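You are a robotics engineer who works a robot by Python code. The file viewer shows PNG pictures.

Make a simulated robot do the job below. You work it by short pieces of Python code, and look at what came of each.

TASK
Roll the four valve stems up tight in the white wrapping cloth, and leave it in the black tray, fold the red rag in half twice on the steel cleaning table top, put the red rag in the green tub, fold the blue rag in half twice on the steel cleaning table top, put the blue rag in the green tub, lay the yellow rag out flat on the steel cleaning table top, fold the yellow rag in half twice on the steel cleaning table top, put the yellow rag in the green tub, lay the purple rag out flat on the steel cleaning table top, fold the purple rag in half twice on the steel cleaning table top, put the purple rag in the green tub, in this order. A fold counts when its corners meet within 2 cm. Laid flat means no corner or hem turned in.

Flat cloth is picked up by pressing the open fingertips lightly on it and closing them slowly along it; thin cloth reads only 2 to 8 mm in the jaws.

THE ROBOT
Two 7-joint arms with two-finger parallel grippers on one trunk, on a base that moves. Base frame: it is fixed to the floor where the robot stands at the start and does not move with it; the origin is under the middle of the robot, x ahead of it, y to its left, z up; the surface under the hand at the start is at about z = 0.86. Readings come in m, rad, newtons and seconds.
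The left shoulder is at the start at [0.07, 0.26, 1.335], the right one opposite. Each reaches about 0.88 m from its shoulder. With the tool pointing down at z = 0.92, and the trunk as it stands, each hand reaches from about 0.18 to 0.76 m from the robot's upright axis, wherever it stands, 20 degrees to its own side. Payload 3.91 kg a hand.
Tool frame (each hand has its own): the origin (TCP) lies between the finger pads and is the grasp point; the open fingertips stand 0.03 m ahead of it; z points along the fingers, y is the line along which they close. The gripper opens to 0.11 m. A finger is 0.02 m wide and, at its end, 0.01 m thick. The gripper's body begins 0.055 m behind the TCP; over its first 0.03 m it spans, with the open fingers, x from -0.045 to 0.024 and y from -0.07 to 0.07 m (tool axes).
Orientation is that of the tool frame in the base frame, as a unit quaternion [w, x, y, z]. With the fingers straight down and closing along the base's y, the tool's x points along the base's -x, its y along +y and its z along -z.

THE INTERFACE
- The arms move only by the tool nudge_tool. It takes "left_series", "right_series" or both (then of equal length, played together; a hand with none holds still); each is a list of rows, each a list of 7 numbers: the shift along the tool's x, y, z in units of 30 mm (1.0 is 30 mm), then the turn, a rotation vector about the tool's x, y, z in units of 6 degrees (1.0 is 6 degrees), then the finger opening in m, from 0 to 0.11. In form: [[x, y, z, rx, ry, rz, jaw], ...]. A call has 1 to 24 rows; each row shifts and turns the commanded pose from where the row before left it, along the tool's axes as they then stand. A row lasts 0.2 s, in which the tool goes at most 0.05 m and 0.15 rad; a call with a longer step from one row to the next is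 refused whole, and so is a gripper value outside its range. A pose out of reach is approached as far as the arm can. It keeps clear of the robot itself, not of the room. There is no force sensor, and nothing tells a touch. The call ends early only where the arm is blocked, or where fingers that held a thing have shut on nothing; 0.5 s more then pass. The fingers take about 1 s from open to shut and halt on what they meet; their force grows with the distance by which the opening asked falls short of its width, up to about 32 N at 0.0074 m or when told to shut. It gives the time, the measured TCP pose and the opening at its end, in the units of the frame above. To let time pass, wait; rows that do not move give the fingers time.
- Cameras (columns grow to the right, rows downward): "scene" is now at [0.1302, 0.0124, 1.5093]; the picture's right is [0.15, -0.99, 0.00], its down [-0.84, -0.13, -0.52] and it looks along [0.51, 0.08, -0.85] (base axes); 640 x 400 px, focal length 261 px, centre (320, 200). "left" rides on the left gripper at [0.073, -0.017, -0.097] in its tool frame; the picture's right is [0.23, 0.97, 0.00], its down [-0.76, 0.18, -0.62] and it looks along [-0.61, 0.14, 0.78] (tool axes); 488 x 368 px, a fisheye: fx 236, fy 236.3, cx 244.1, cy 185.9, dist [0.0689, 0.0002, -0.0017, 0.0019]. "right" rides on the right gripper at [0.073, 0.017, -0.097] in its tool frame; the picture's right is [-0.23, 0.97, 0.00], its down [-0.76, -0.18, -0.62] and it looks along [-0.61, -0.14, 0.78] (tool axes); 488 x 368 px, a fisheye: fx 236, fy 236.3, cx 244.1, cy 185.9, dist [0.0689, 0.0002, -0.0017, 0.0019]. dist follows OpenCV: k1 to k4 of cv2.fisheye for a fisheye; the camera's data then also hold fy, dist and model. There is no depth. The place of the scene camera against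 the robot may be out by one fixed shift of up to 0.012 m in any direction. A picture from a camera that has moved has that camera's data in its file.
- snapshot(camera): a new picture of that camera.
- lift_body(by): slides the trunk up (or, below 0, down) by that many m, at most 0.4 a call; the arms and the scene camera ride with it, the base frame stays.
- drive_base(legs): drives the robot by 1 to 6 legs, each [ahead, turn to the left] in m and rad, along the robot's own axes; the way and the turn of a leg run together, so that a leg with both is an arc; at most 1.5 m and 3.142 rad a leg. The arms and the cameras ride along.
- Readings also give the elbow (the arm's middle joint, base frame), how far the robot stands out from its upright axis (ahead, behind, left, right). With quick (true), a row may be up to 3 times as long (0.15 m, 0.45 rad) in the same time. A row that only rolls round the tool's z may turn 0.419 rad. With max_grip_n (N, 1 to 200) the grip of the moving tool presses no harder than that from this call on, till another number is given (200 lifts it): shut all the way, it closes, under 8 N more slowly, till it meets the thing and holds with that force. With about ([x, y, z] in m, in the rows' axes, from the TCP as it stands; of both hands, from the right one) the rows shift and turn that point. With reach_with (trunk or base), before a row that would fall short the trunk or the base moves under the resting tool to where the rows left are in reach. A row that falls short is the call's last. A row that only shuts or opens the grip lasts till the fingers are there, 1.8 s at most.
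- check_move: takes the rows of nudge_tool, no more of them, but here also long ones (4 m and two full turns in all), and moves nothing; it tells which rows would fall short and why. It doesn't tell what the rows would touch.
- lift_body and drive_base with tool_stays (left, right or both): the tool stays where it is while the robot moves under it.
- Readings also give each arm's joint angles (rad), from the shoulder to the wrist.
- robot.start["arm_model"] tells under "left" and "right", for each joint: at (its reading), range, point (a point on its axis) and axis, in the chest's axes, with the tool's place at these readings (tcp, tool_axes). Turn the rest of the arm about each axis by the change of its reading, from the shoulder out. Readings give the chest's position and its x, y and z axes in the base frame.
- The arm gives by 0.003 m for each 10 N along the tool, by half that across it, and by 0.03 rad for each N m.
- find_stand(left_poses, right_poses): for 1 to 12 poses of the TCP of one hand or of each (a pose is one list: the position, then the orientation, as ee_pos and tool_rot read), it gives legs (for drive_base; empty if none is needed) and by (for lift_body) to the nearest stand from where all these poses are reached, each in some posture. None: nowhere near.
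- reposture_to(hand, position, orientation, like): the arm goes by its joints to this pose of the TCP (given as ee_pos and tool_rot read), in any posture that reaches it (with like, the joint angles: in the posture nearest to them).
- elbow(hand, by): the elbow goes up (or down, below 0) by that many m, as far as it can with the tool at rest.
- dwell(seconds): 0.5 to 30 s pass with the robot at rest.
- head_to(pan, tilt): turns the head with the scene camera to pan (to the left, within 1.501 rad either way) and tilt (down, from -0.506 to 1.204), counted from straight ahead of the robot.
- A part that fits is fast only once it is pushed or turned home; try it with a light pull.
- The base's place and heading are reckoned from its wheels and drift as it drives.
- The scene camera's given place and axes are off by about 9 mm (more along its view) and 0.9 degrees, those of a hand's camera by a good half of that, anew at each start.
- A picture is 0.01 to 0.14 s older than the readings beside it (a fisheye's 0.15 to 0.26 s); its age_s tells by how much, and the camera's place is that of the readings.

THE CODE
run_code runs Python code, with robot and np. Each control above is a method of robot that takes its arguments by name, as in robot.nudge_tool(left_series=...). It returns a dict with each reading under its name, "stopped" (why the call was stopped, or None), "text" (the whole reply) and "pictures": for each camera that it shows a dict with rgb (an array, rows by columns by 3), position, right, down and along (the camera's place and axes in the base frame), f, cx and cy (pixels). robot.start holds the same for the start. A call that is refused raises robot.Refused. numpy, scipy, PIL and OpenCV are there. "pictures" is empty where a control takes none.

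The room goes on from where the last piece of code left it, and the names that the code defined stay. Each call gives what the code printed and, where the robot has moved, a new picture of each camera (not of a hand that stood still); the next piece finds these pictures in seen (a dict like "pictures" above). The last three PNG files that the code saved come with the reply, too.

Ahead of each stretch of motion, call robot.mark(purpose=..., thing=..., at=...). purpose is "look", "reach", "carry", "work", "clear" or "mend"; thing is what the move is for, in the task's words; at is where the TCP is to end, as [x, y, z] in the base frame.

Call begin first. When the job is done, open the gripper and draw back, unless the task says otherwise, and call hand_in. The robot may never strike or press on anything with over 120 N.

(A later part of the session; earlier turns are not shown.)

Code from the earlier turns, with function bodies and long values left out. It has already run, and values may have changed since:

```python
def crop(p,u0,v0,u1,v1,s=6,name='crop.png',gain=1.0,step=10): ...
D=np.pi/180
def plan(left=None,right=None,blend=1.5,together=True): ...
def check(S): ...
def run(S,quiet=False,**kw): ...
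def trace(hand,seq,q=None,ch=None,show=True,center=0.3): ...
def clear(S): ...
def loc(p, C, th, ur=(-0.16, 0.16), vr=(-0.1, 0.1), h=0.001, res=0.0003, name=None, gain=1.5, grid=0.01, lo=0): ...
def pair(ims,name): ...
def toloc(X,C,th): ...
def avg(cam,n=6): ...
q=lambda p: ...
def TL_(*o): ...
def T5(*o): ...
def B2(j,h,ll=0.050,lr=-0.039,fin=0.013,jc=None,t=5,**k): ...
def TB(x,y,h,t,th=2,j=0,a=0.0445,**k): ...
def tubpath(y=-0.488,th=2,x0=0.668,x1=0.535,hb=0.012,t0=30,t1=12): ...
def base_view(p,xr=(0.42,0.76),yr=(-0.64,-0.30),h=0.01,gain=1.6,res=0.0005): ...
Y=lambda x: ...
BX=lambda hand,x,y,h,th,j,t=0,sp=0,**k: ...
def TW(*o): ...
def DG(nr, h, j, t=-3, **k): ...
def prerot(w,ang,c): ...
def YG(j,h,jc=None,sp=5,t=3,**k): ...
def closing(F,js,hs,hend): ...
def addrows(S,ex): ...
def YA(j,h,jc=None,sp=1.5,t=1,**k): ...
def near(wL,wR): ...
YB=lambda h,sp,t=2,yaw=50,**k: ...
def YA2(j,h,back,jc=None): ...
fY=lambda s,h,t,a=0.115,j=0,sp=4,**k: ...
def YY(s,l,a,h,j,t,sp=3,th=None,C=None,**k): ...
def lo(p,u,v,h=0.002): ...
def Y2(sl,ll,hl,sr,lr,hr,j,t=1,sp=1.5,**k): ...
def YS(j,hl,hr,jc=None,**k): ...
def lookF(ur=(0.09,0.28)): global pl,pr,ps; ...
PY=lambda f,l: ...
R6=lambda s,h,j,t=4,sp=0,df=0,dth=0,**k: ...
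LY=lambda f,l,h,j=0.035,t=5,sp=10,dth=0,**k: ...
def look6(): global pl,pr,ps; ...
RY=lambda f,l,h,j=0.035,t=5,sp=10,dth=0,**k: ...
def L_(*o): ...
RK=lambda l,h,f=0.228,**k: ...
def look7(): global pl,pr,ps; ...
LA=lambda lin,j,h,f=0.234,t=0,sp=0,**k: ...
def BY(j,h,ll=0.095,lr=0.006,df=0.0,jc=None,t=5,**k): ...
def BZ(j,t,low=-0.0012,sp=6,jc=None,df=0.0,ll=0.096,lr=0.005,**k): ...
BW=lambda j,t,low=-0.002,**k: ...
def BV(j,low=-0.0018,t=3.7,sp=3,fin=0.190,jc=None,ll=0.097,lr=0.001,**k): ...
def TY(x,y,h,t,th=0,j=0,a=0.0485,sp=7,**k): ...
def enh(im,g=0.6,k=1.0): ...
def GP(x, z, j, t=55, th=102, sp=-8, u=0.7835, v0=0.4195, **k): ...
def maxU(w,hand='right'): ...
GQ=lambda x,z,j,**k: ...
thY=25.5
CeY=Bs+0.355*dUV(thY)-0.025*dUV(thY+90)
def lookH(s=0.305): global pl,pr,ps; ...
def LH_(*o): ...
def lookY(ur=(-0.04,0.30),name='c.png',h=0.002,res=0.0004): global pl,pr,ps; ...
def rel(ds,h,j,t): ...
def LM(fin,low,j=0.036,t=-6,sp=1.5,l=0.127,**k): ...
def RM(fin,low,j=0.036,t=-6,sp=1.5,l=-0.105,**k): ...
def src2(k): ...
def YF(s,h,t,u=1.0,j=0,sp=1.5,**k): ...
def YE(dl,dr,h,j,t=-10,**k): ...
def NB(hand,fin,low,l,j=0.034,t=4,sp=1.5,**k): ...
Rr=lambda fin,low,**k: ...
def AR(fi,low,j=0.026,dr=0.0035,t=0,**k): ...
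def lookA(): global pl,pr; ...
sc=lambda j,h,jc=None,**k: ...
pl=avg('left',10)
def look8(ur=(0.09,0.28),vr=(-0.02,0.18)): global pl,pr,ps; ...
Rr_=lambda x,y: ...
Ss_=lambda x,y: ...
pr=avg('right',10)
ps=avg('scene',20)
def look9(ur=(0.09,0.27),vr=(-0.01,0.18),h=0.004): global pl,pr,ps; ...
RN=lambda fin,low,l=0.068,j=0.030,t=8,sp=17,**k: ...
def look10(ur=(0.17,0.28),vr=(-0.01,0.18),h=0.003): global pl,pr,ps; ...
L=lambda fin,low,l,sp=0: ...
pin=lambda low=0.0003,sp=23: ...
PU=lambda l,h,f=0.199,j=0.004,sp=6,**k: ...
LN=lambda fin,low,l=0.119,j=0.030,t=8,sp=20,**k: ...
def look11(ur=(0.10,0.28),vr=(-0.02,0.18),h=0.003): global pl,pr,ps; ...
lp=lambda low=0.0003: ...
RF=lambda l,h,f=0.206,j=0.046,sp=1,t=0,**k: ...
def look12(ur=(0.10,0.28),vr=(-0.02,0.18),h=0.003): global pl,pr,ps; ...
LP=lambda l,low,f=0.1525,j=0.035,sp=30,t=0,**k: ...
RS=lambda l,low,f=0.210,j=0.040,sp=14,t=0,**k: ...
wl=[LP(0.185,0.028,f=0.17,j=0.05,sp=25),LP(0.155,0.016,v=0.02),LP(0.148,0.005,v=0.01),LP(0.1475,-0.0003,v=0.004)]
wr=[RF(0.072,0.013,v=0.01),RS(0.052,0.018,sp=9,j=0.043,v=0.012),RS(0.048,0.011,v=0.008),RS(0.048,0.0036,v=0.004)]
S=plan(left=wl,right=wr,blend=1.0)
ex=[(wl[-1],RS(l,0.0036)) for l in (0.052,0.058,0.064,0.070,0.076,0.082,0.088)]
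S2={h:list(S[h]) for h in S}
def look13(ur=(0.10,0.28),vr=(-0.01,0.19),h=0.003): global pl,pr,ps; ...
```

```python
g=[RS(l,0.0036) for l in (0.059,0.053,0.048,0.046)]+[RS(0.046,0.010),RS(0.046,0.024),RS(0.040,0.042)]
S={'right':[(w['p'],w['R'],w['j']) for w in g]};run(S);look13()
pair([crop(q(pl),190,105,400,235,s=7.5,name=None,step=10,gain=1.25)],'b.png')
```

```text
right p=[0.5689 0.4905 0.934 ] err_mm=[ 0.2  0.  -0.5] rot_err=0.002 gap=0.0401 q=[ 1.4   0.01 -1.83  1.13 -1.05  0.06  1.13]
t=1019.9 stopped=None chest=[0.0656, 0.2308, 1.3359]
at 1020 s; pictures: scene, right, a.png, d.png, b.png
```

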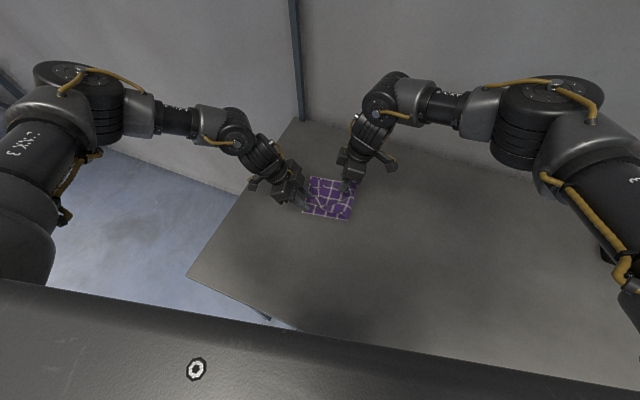

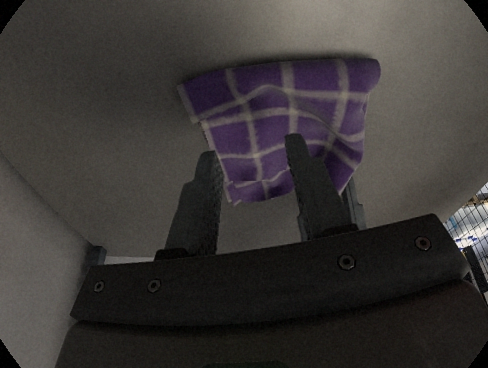

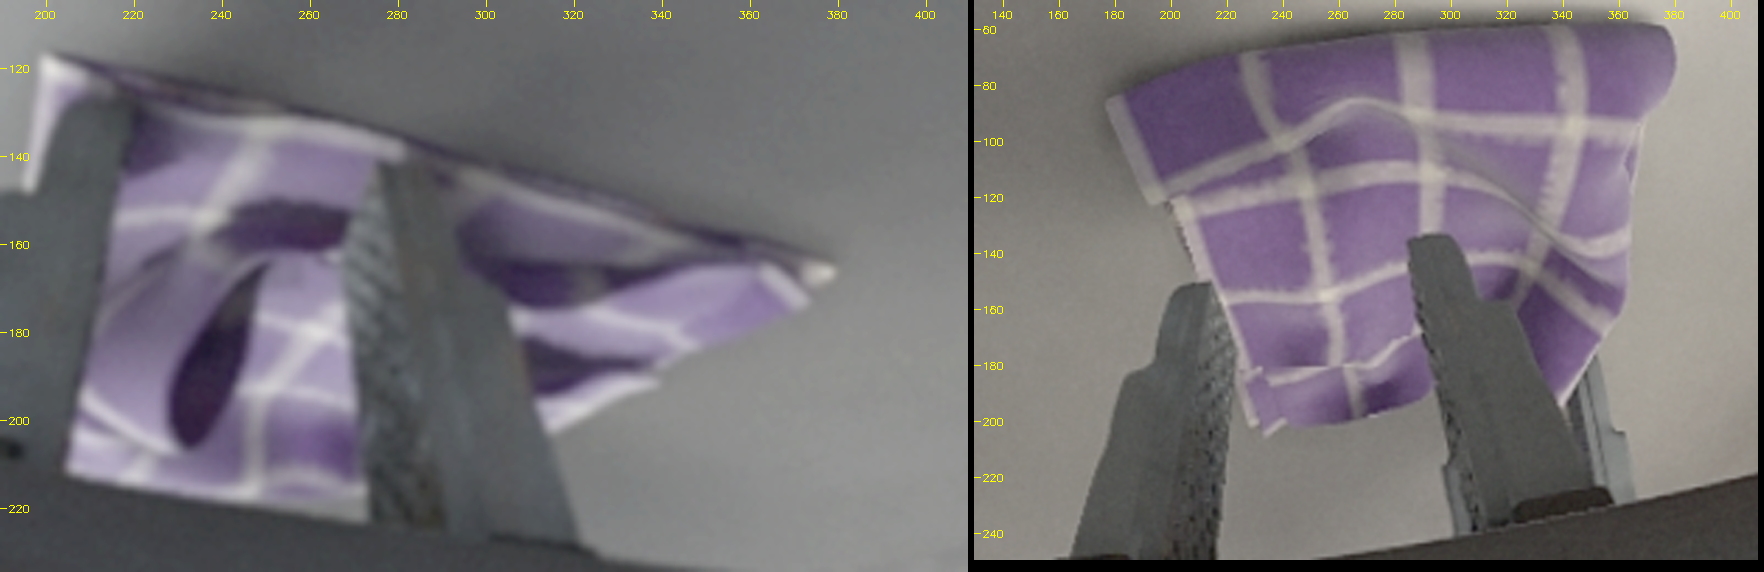

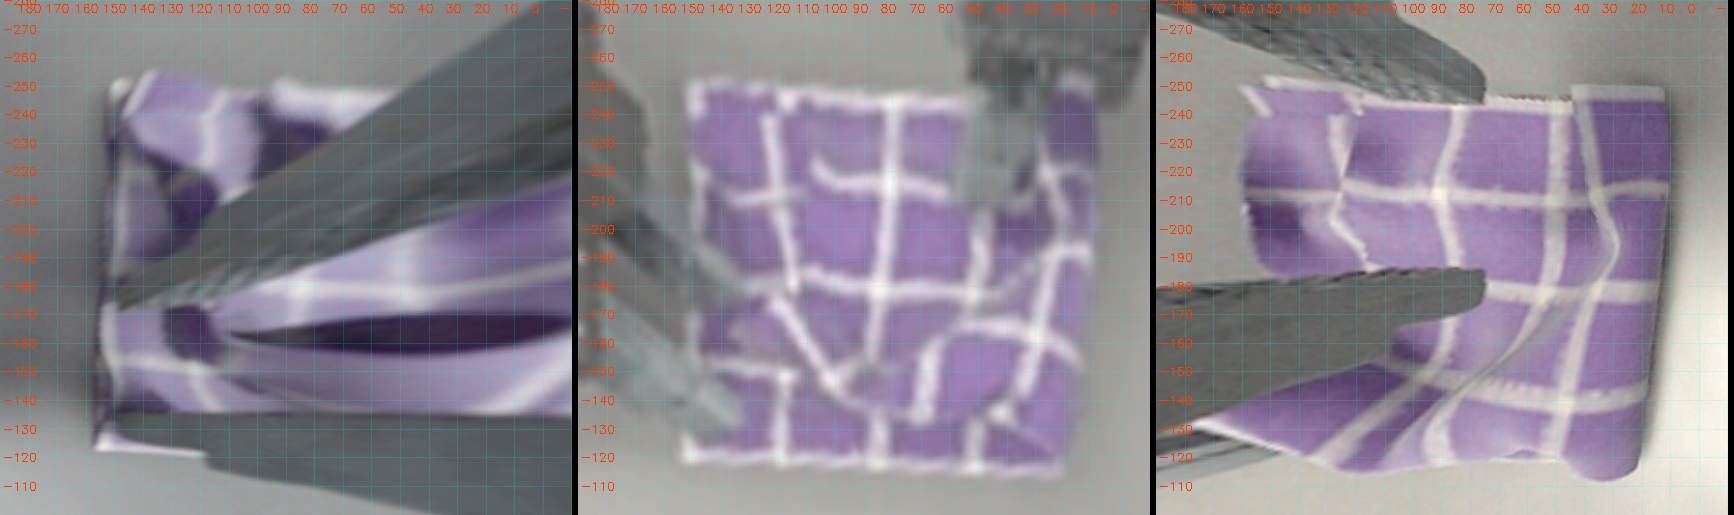

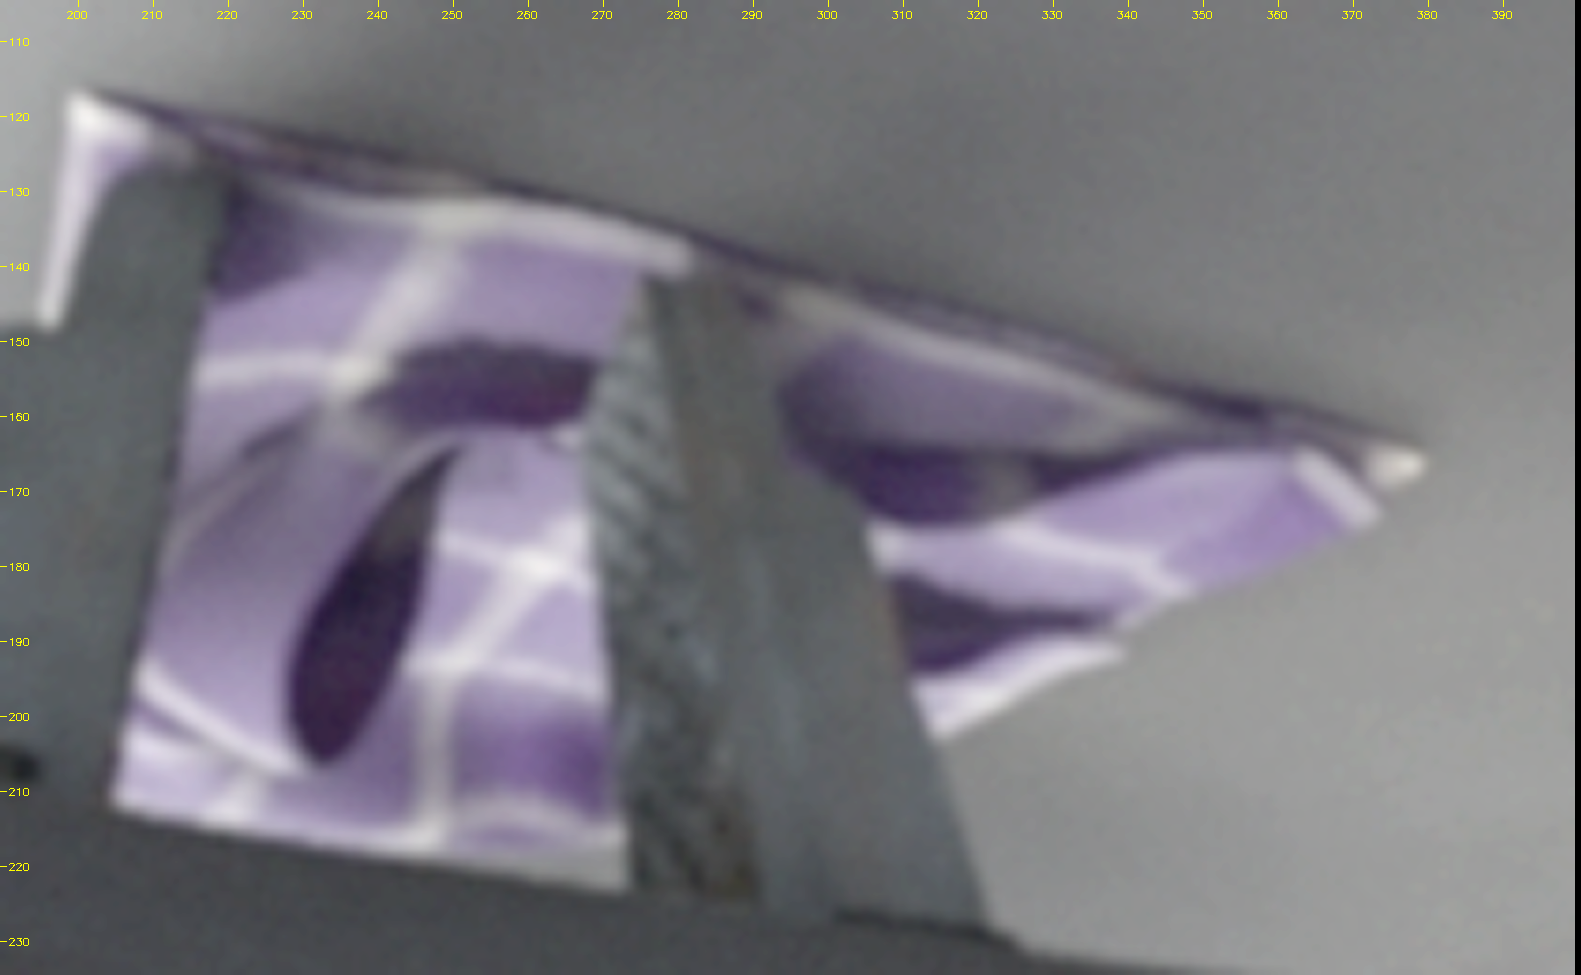

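```python
LQ=lambda f,l,h,j=0.030,t=0,sp=3,**k:LY(f,l,h,j=j,t=t,sp=sp,**k)
wl=[LP(0.152,0.010,v=0.01),LP(0.170,0.028,f=0.175,sp=22),LQ(0.212,0.140,0.040,sp=11,j=0.034),LQ(0.217,0.100,0.036,j=0.034,sp=4,v=0.02),LQ(0.217,0.097,0.027,j=0.034,v=0.01)]
wr=[RS(0.030,0.043,v=0.012),RS(0.0,0.046,sp=15,f=0.205),RS(-0.02,0.046,sp=16,f=0.20,j=0.05),RS(-0.03,0.044,sp=16,f=0.195,j=0.06),RS(-0.032,0.042,sp=16,f=0.195,j=0.06)]
S=plan(left=wl,right=wr);print(len(S['left']),check(S),clear(S))
assert clear(S).min()>0.015 and 'every' in check(S)
robot.mark(purpose='mend',thing='purple rag',at=[float(x) for x in LQ(0.217,0.097,0.009)['p']])
run(S)
def look14(ur=(0.10,0.28),vr=(-0.01,0.19),h=0.003):
    global ps,pl,pr
    pr=avg('right',6);ps=avg('scene',10);pl=avg('left',10)
    pair([crop(q(pl),130,40,320,210,s=5,name=None,step=20,gain=1.2),crop(q(pr),150,130,360,250,s=3.8,name=None,step=20)],'a.png')
    pair([loc(q(p),CeY,thY,ur=ur,vr=vr,h=h,res=0.00035,gain=1.2) for p in (pl,ps,pr)],'d.png')
look14()
for p in (pl,ps,pr): print(toloc(p['position'],CeY,thY))
```

```text
9 every row is in reach [0.081 0.092 0.111 0.111 0.098 0.082 0.068 0.062 0.061]
left p=[0.5511 0.5445 0.9177] err_mm=[ 0.3  0.3 -0.3] rot_err=0.002 gap=0.0343 q=[ 1.51  0.05 -2.1   1.2  -0.99  0.14  1.2 ]
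right p=[0.5869 0.4184 0.9335] err_mm=[ 0.3  0.4 -1.1] rot_err=0.004 gap=0.0588 q=[ 1.39  0.24 -1.79  1.38 -1.03  0.    1.12]
t=1022.1 stopped=None chest=[0.0659, 0.2313, 1.3359]
[0.2011 0.1784 0.1565]
[-0.2268  0.0393  0.6524]
[ 0.1828 -0.1256  0.1404]
at 1022 s; pictures: scene, right, left, a.png, d.png
```

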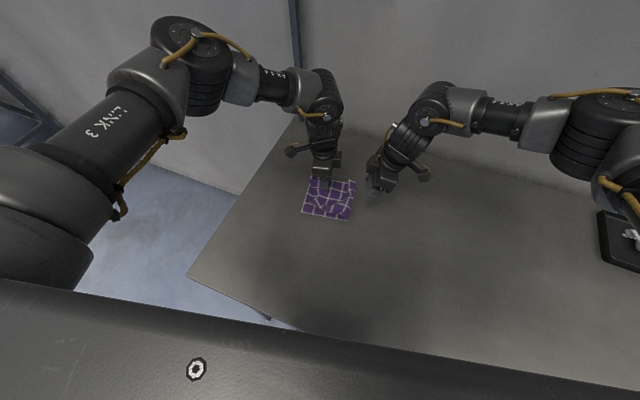

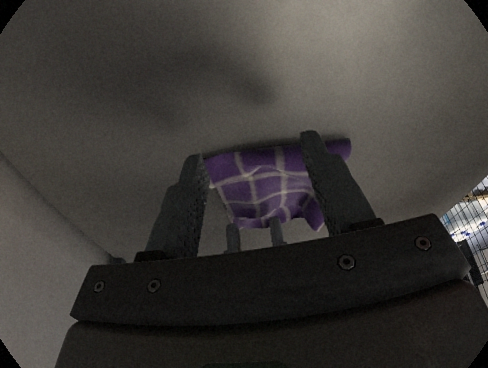

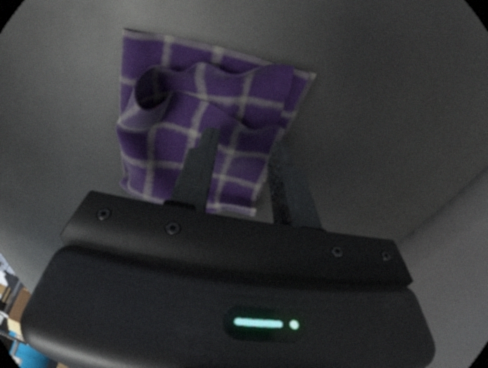

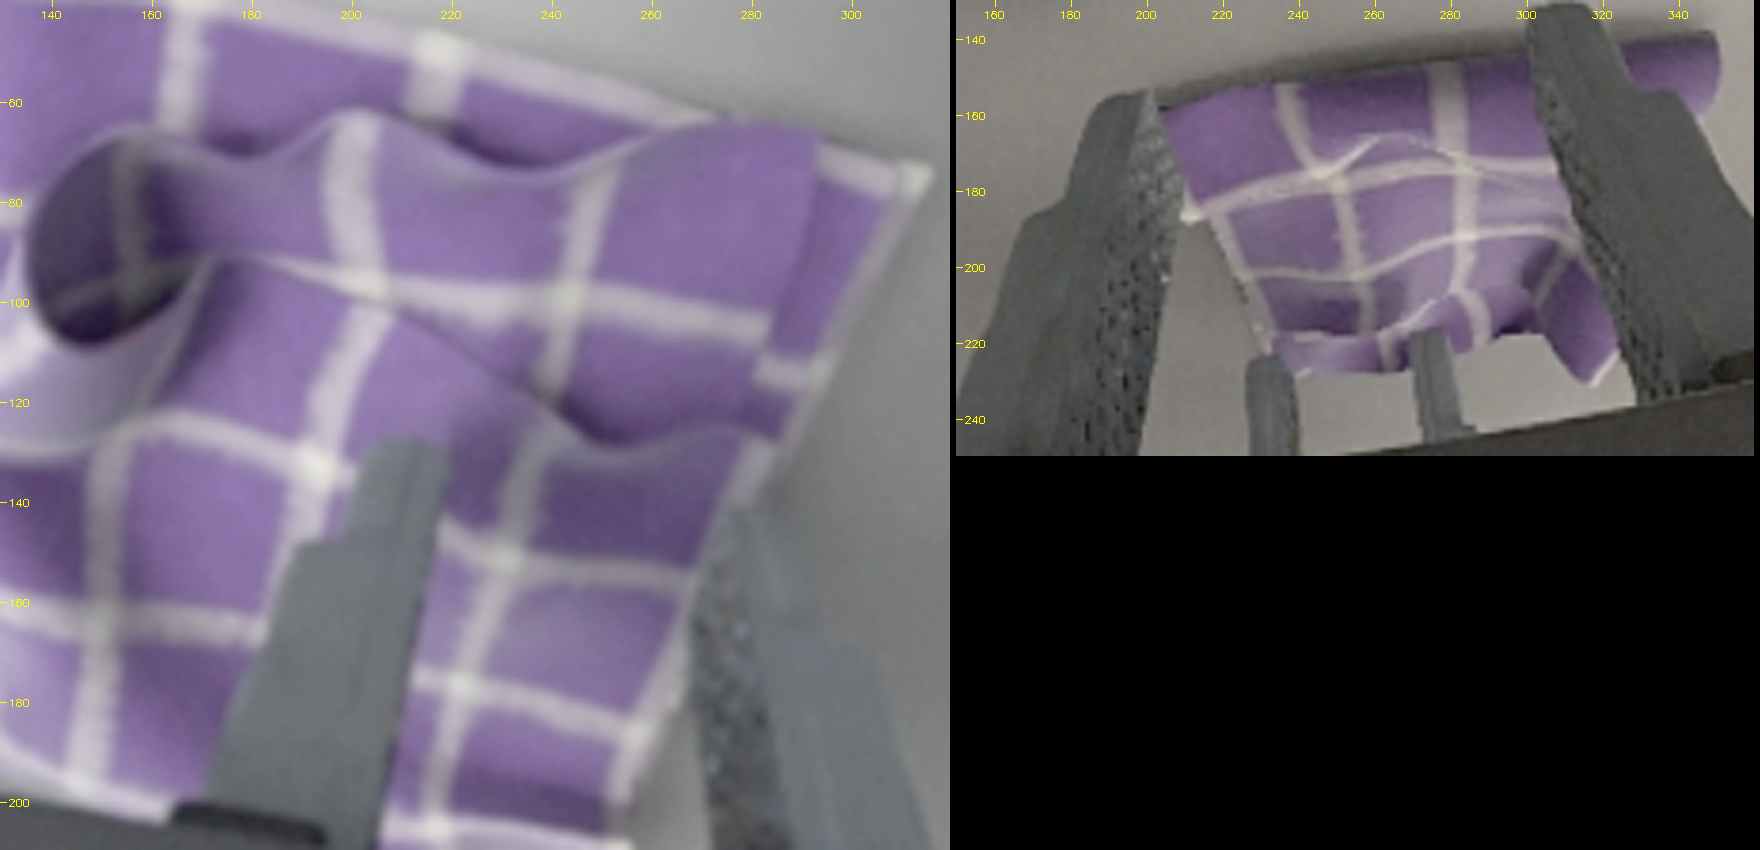

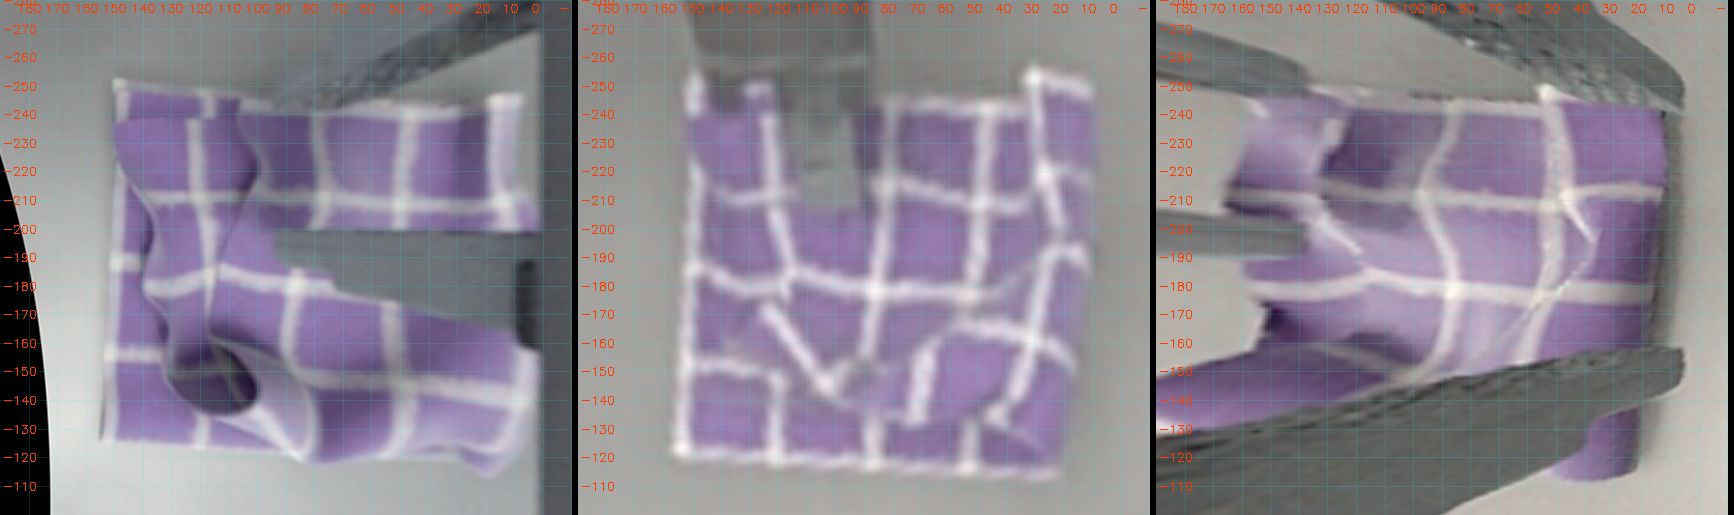

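```python
Lc=lambda x,y:(pl,x/5+130-.5,y/5+40-.5);Rc=lambda x,y:(pr,(x-956)/3.8+150-.5,y/3.8+130-.5)
for n,a,b in (('o r1c7',(508,555),(1353,277)),('o r1 edge',(535,412),(1365,335)),('R1',(778,443),(1275,333)),('o r2c7',(315,467),(1465,238)),('o r2 edge',(372,305),(1462,292)),('i r1c7',(568,305),(1385,342)),('o r0c7',(690,580),(1247,275)),('o r1c6',(463,683),(1340,218)),('cone tip',(85,348),(1590,385)),('bump r0c5',(625,845),(1190,215))):
    print(n,L_(Lc(*a),Rc(*b)))
pair([crop(q(pl),190,60,320,170,s=7,name=None,step=10,gain=1.35),crop(q(pr),215,185,300,235,s=9,name=None,step=10,gain=1.2)],'a.png')
```

```text
o r1c7 (array([210.9,  83.2,  11.5]), [0.0003, 0.0003])
o r1 edge (array([211.2, 108.9,  16.1]), [0.0018, 0.0018])
R1 (array([242. , 110. ,  10.2]), [0.0014, 0.0014])
o r2c7 (array([179.5,  86.7,   3.2]), [0.0005, 0.0005])
o r2 edge (array([183.8, 114.4,   4.3]), [0.0013, 0.0013])
i r1c7 (array([209.7, 123.2,  12.3]), [0.0009, 0.0009])
o r0c7 (array([240. ,  81.3,   5.7]), [0.0008, 0.0008])
o r1c6 (array([208.8,  56.5,  10.1]), [0.0005, 0.0005])
cone tip (array([153.9, 117.9,  39.3]), [0.0033, 0.0033])
bump r0c5 (array([241. ,  33.8,  17.7]), [0.0001, 0.0001])
at 1022 s; pictures: a.png
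```

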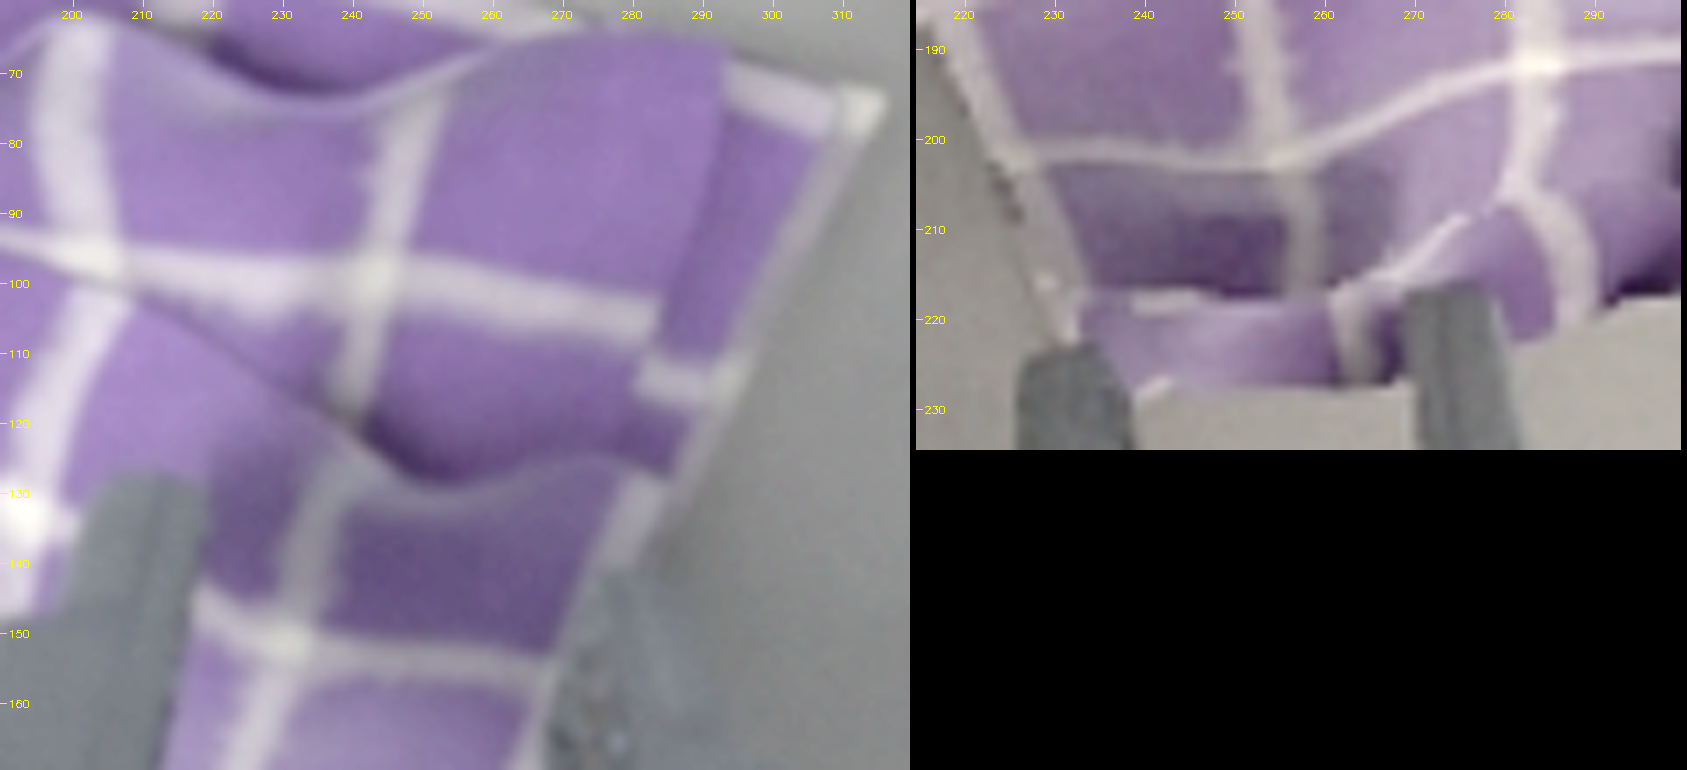

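```python
g=[LQ(0.220,0.100,0.019,j=0.032),LQ(0.221,0.101,0.012,j=0.031),LQ(0.221,0.101,0.009,j=0.031),LQ(0.221,0.101,0.0085,j=0.026),LQ(0.221,0.101,0.0085,j=0.021),LQ(0.221,0.101,0.0085,j=0.016),LQ(0.221,0.101,0.0085,j=0.0125)]
S={'left':[(w['p'],w['R'],w['j']) for w in g]};run(S)
def look15():
    global ps,pl,pr
    pr=avg('right',6);pl=avg('left',8)
    pair([crop(q(pl),190,60,320,180,s=7,name=None,step=10,gain=1.35),crop(q(pr),205,165,310,240,s=8,name=None,step=10,gain=1.2)],'a.png')
look15()
```

```text
left p=[0.5533 0.5499 0.8995] err_mm=[0.6 0.4 0. ] rot_err=0.001 gap=0.0116 q=[ 1.47  0.04 -2.12  1.14 -0.97  0.15  1.17]
t=1025.1 stopped=None chest=[0.066, 0.2313, 1.3359]
at 1025 s; pictures: scene, left, a.png
```

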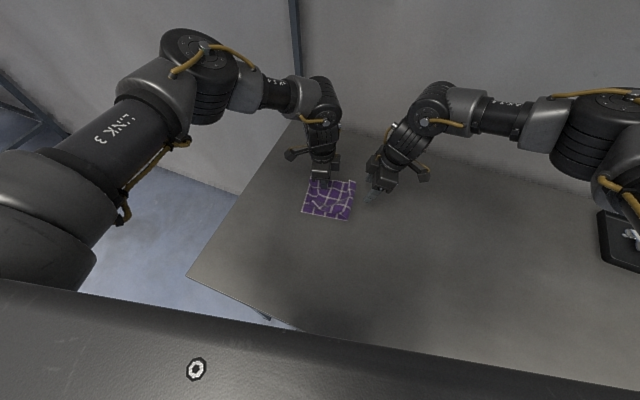

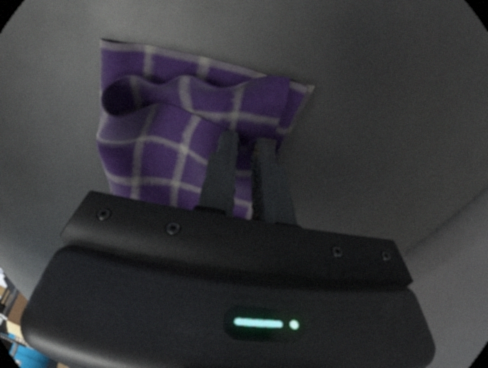

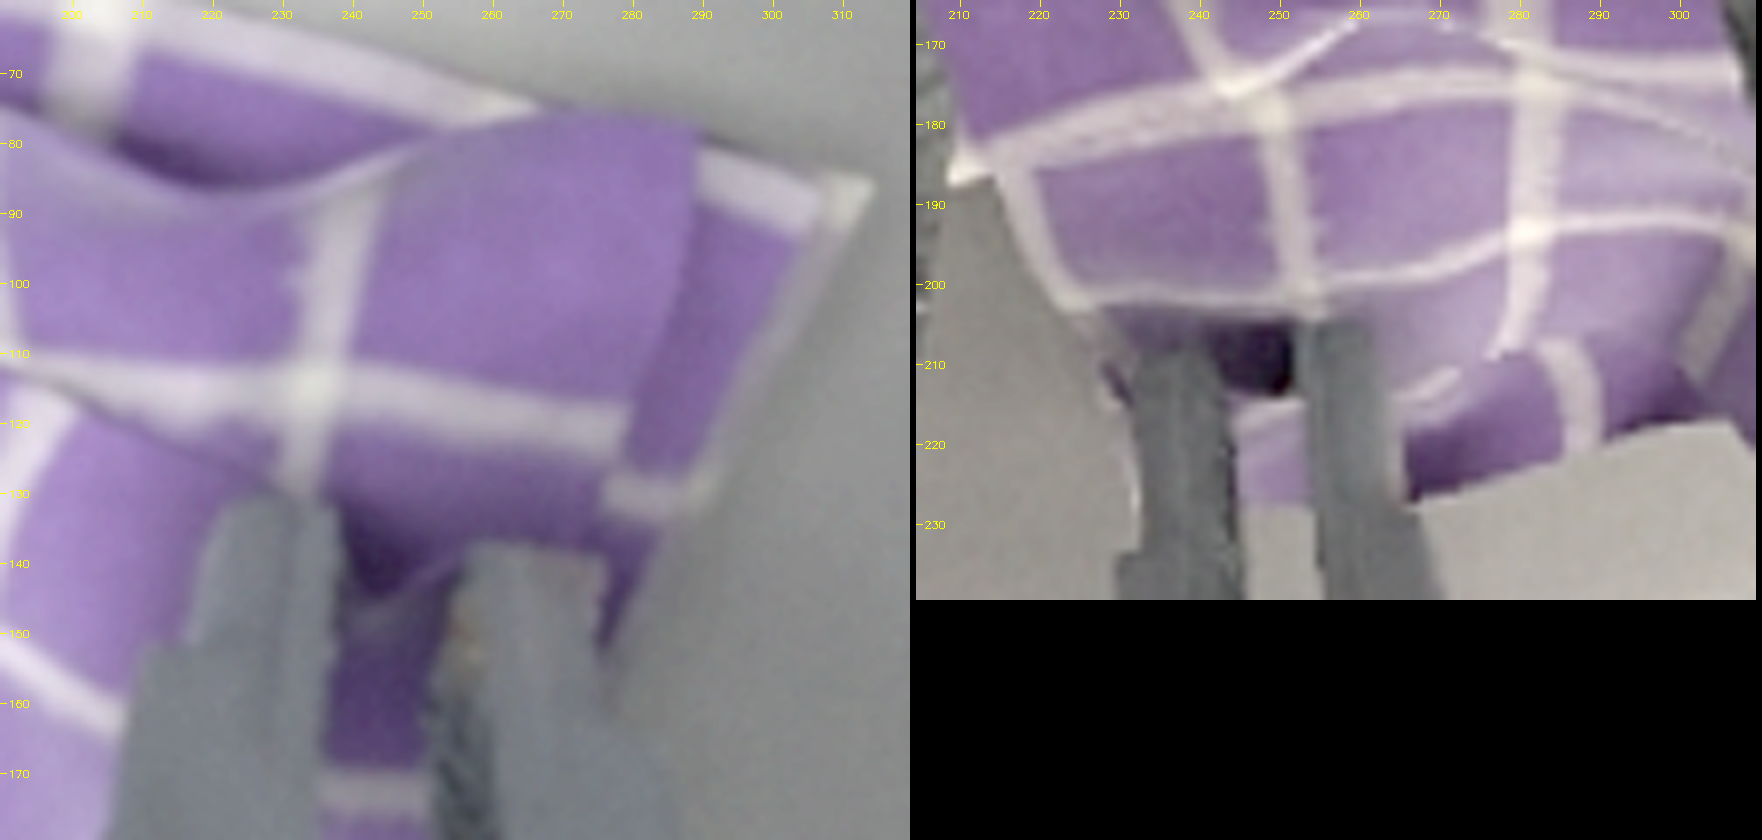

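```python
g=[LQ(0.221,0.101,0.0080,j=0.007),LQ(0.221,0.101,0.0080,j=0),LQ(0.221,0.101,0.0080,j=0),LQ(0.221,0.101,0.0085,j=0),LQ(0.221,0.1015,0.015,j=0),LQ(0.221,0.102,0.024,j=0),LQ(0.221,0.102,0.034,j=0)]
S={'left':[(w['p'],w['R'],w['j']) for w in g]};run(S);look14()
```

```text
left p=[0.5529 0.5511 0.9248] err_mm=[ 0.6  0.7 -0.2] rot_err=0.002 gap=0.0017 q=[ 1.53  0.06 -2.12  1.21 -0.98  0.17  1.21]
t=1027.4 stopped=None chest=[0.0659, 0.2314, 1.3359]
at 1027 s; pictures: scene, left, a.png, d.png
```

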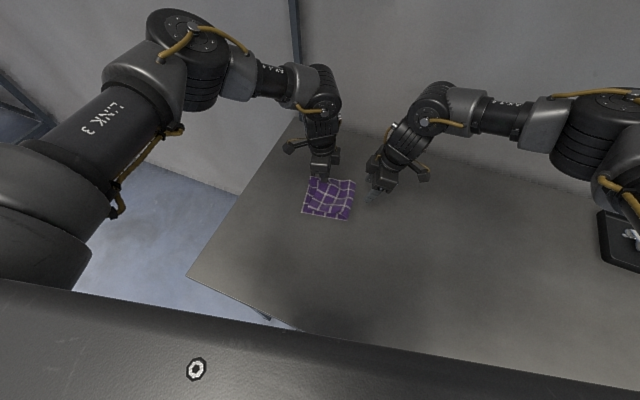

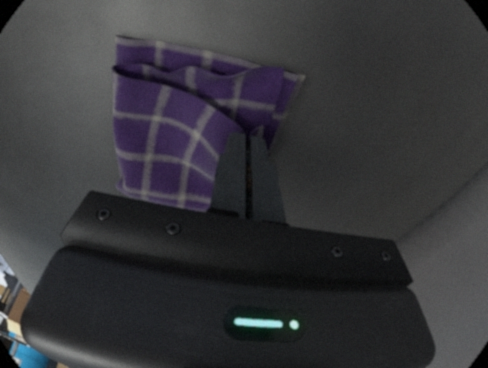

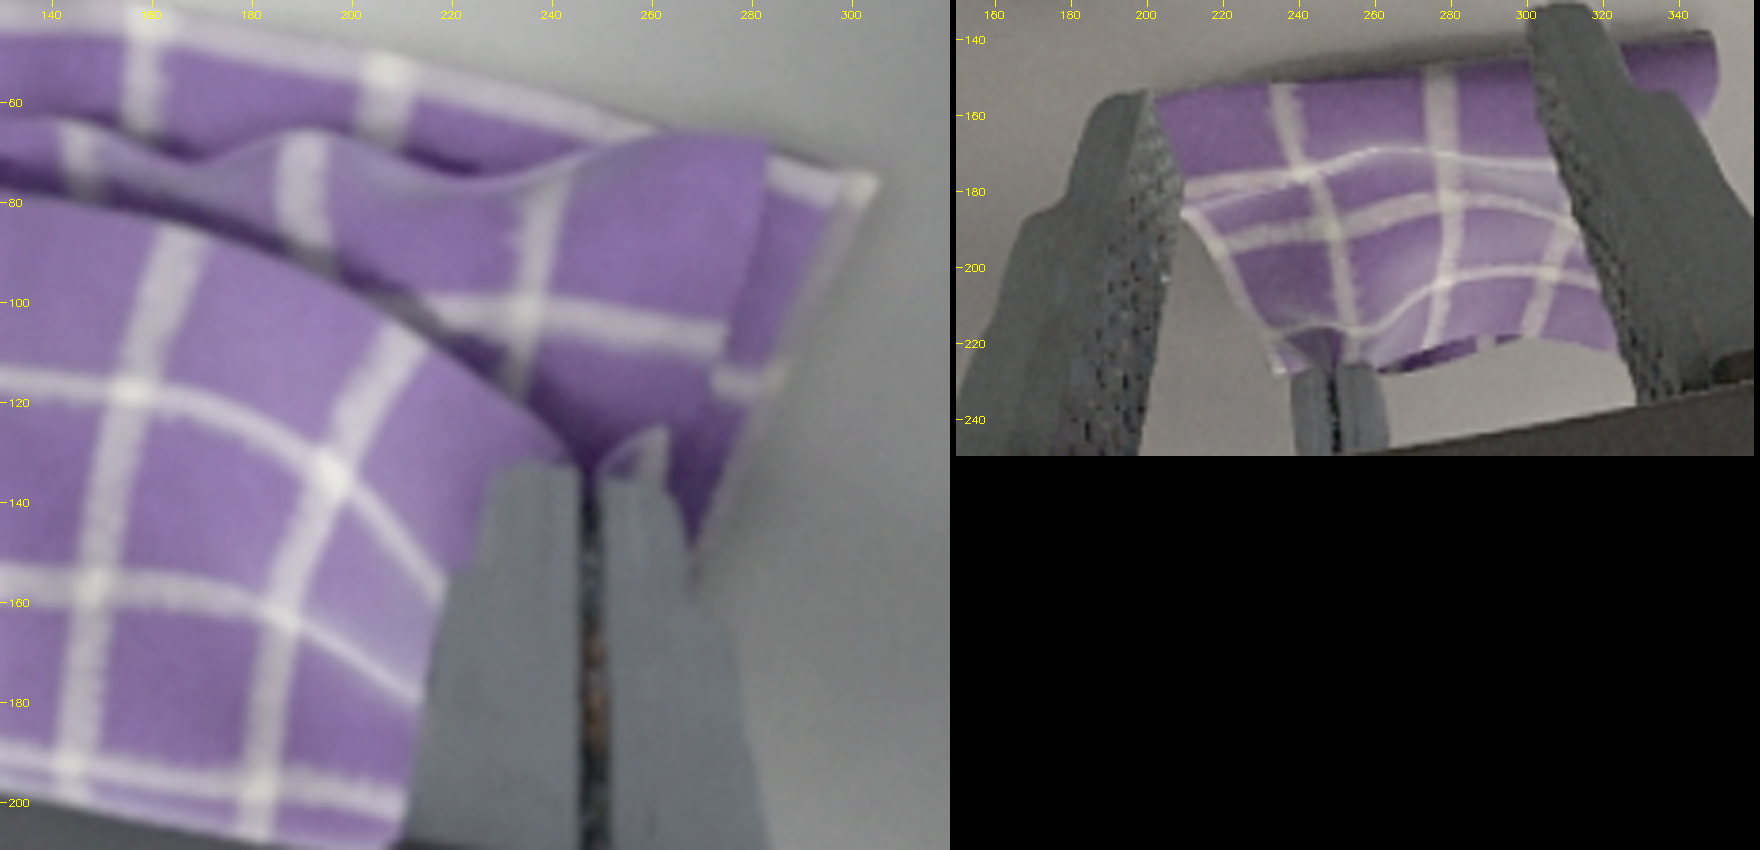

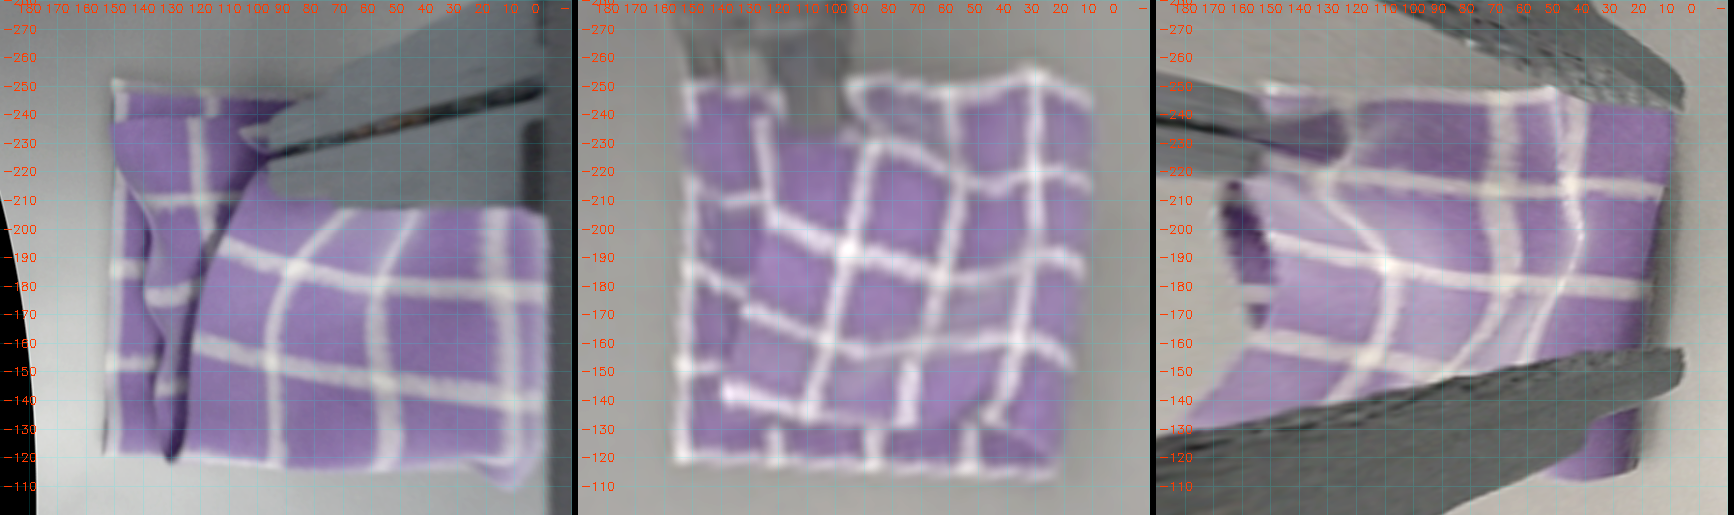

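```python
g=[LQ(0.222,0.106,0.041,j=0),LQ(0.223,0.111,0.048,j=0),LQ(0.224,0.116,0.054,j=0),LQ(0.225,0.121,0.057,j=0)]
S={'left':[(w['p'],w['R'],w['j']) for w in g]}
robot.mark(purpose='mend',thing='purple rag',at=[float(x) for x in LQ(0.228,0.141,0.012)['p']])
run(S);look14()
```

```text
left p=[0.5481 0.5701 0.9483] err_mm=[0.4 0.8 0.3] rot_err=0.002 gap=0.0017 q=[ 1.58  0.11 -2.1   1.27 -1.01  0.18  1.2 ]
t=1028.5 stopped=None chest=[0.0658, 0.2316, 1.3359]
at 1029 s; pictures: scene, left, a.png, d.png
```

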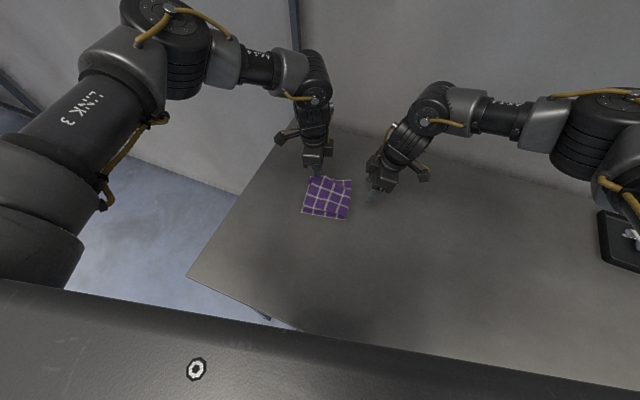

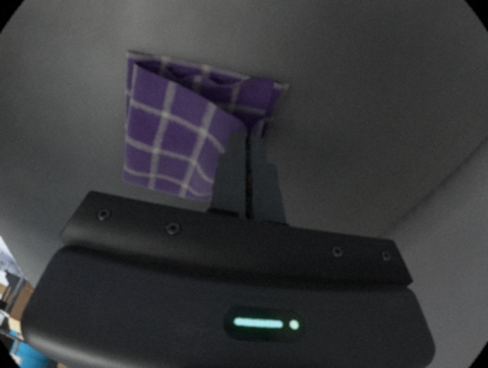

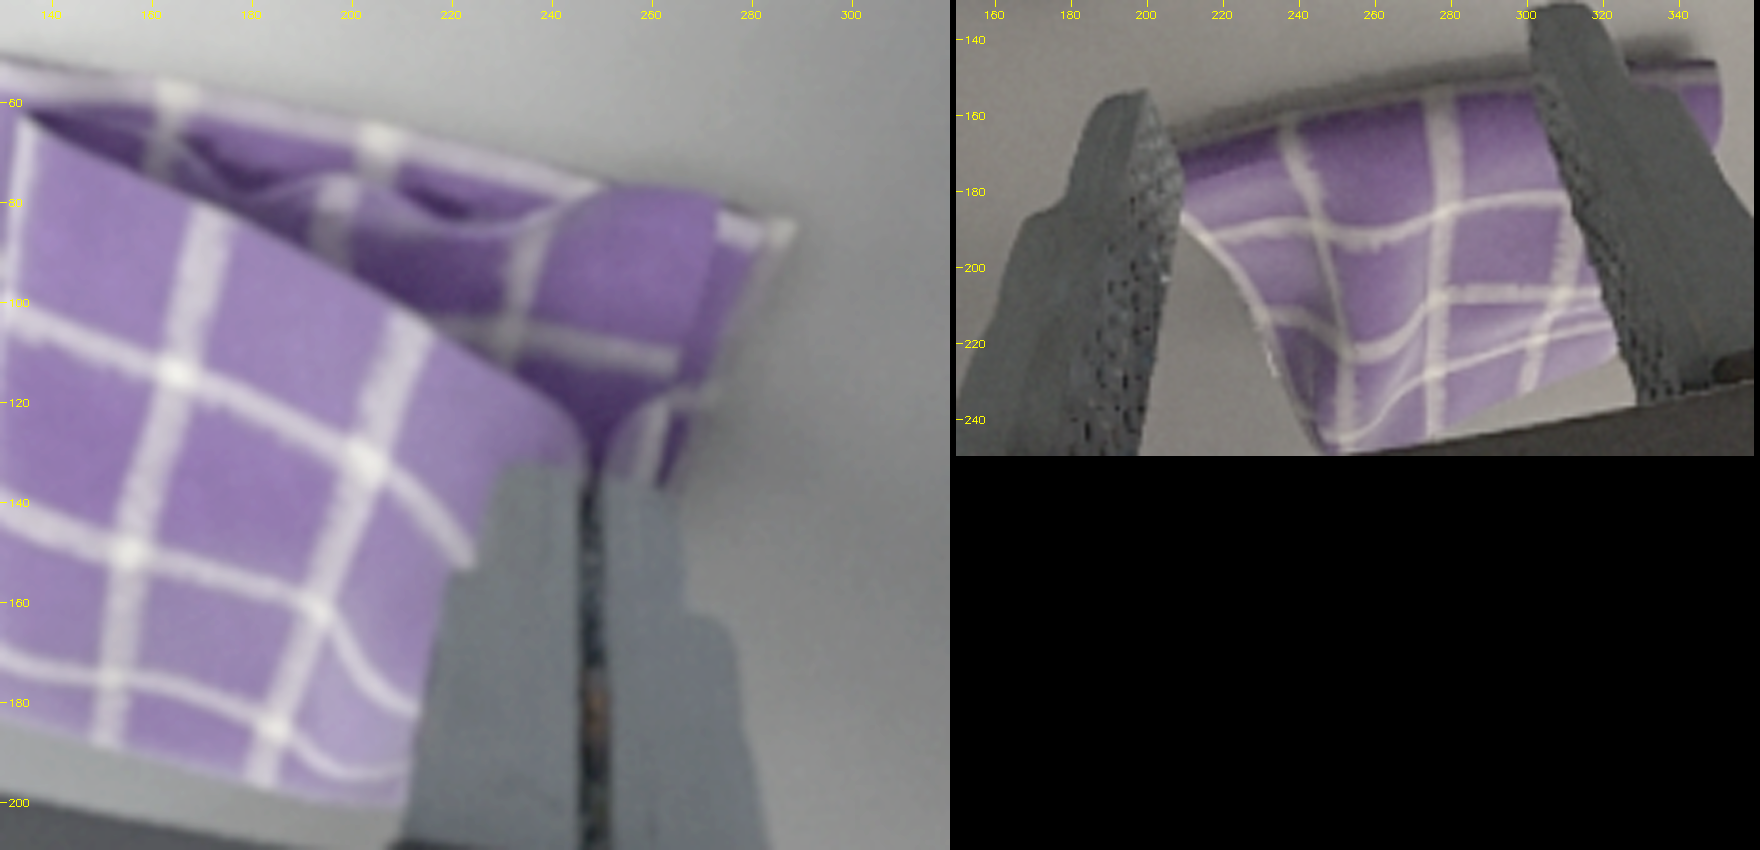

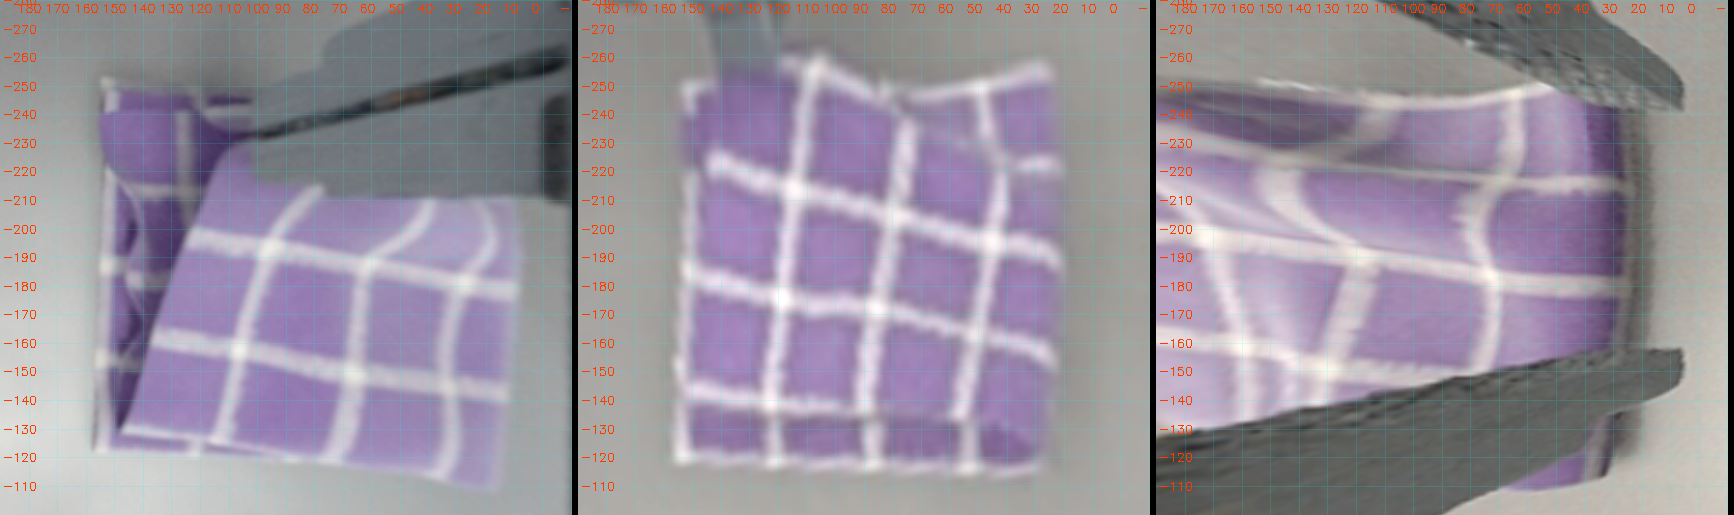

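```python
g=[LQ(0.226,0.127,0.051,j=0),LQ(0.227,0.132,0.042,j=0),LQ(0.228,0.136,0.032,j=0),LQ(0.229,0.139,0.022,j=0)]
S={'left':[(w['p'],w['R'],w['j']) for w in g]}
run(S);look14()
```

```text
left p=[0.5442 0.5882 0.9126] err_mm=[ 0.6  1.  -0.4] rot_err=0.002 gap=0.0017 q=[ 1.51  0.13 -2.13  1.2  -0.96  0.16  1.14]
t=1029.8 stopped=None chest=[0.066, 0.2314, 1.3359]
at 1030 s; pictures: scene, left, a.png, d.png
```

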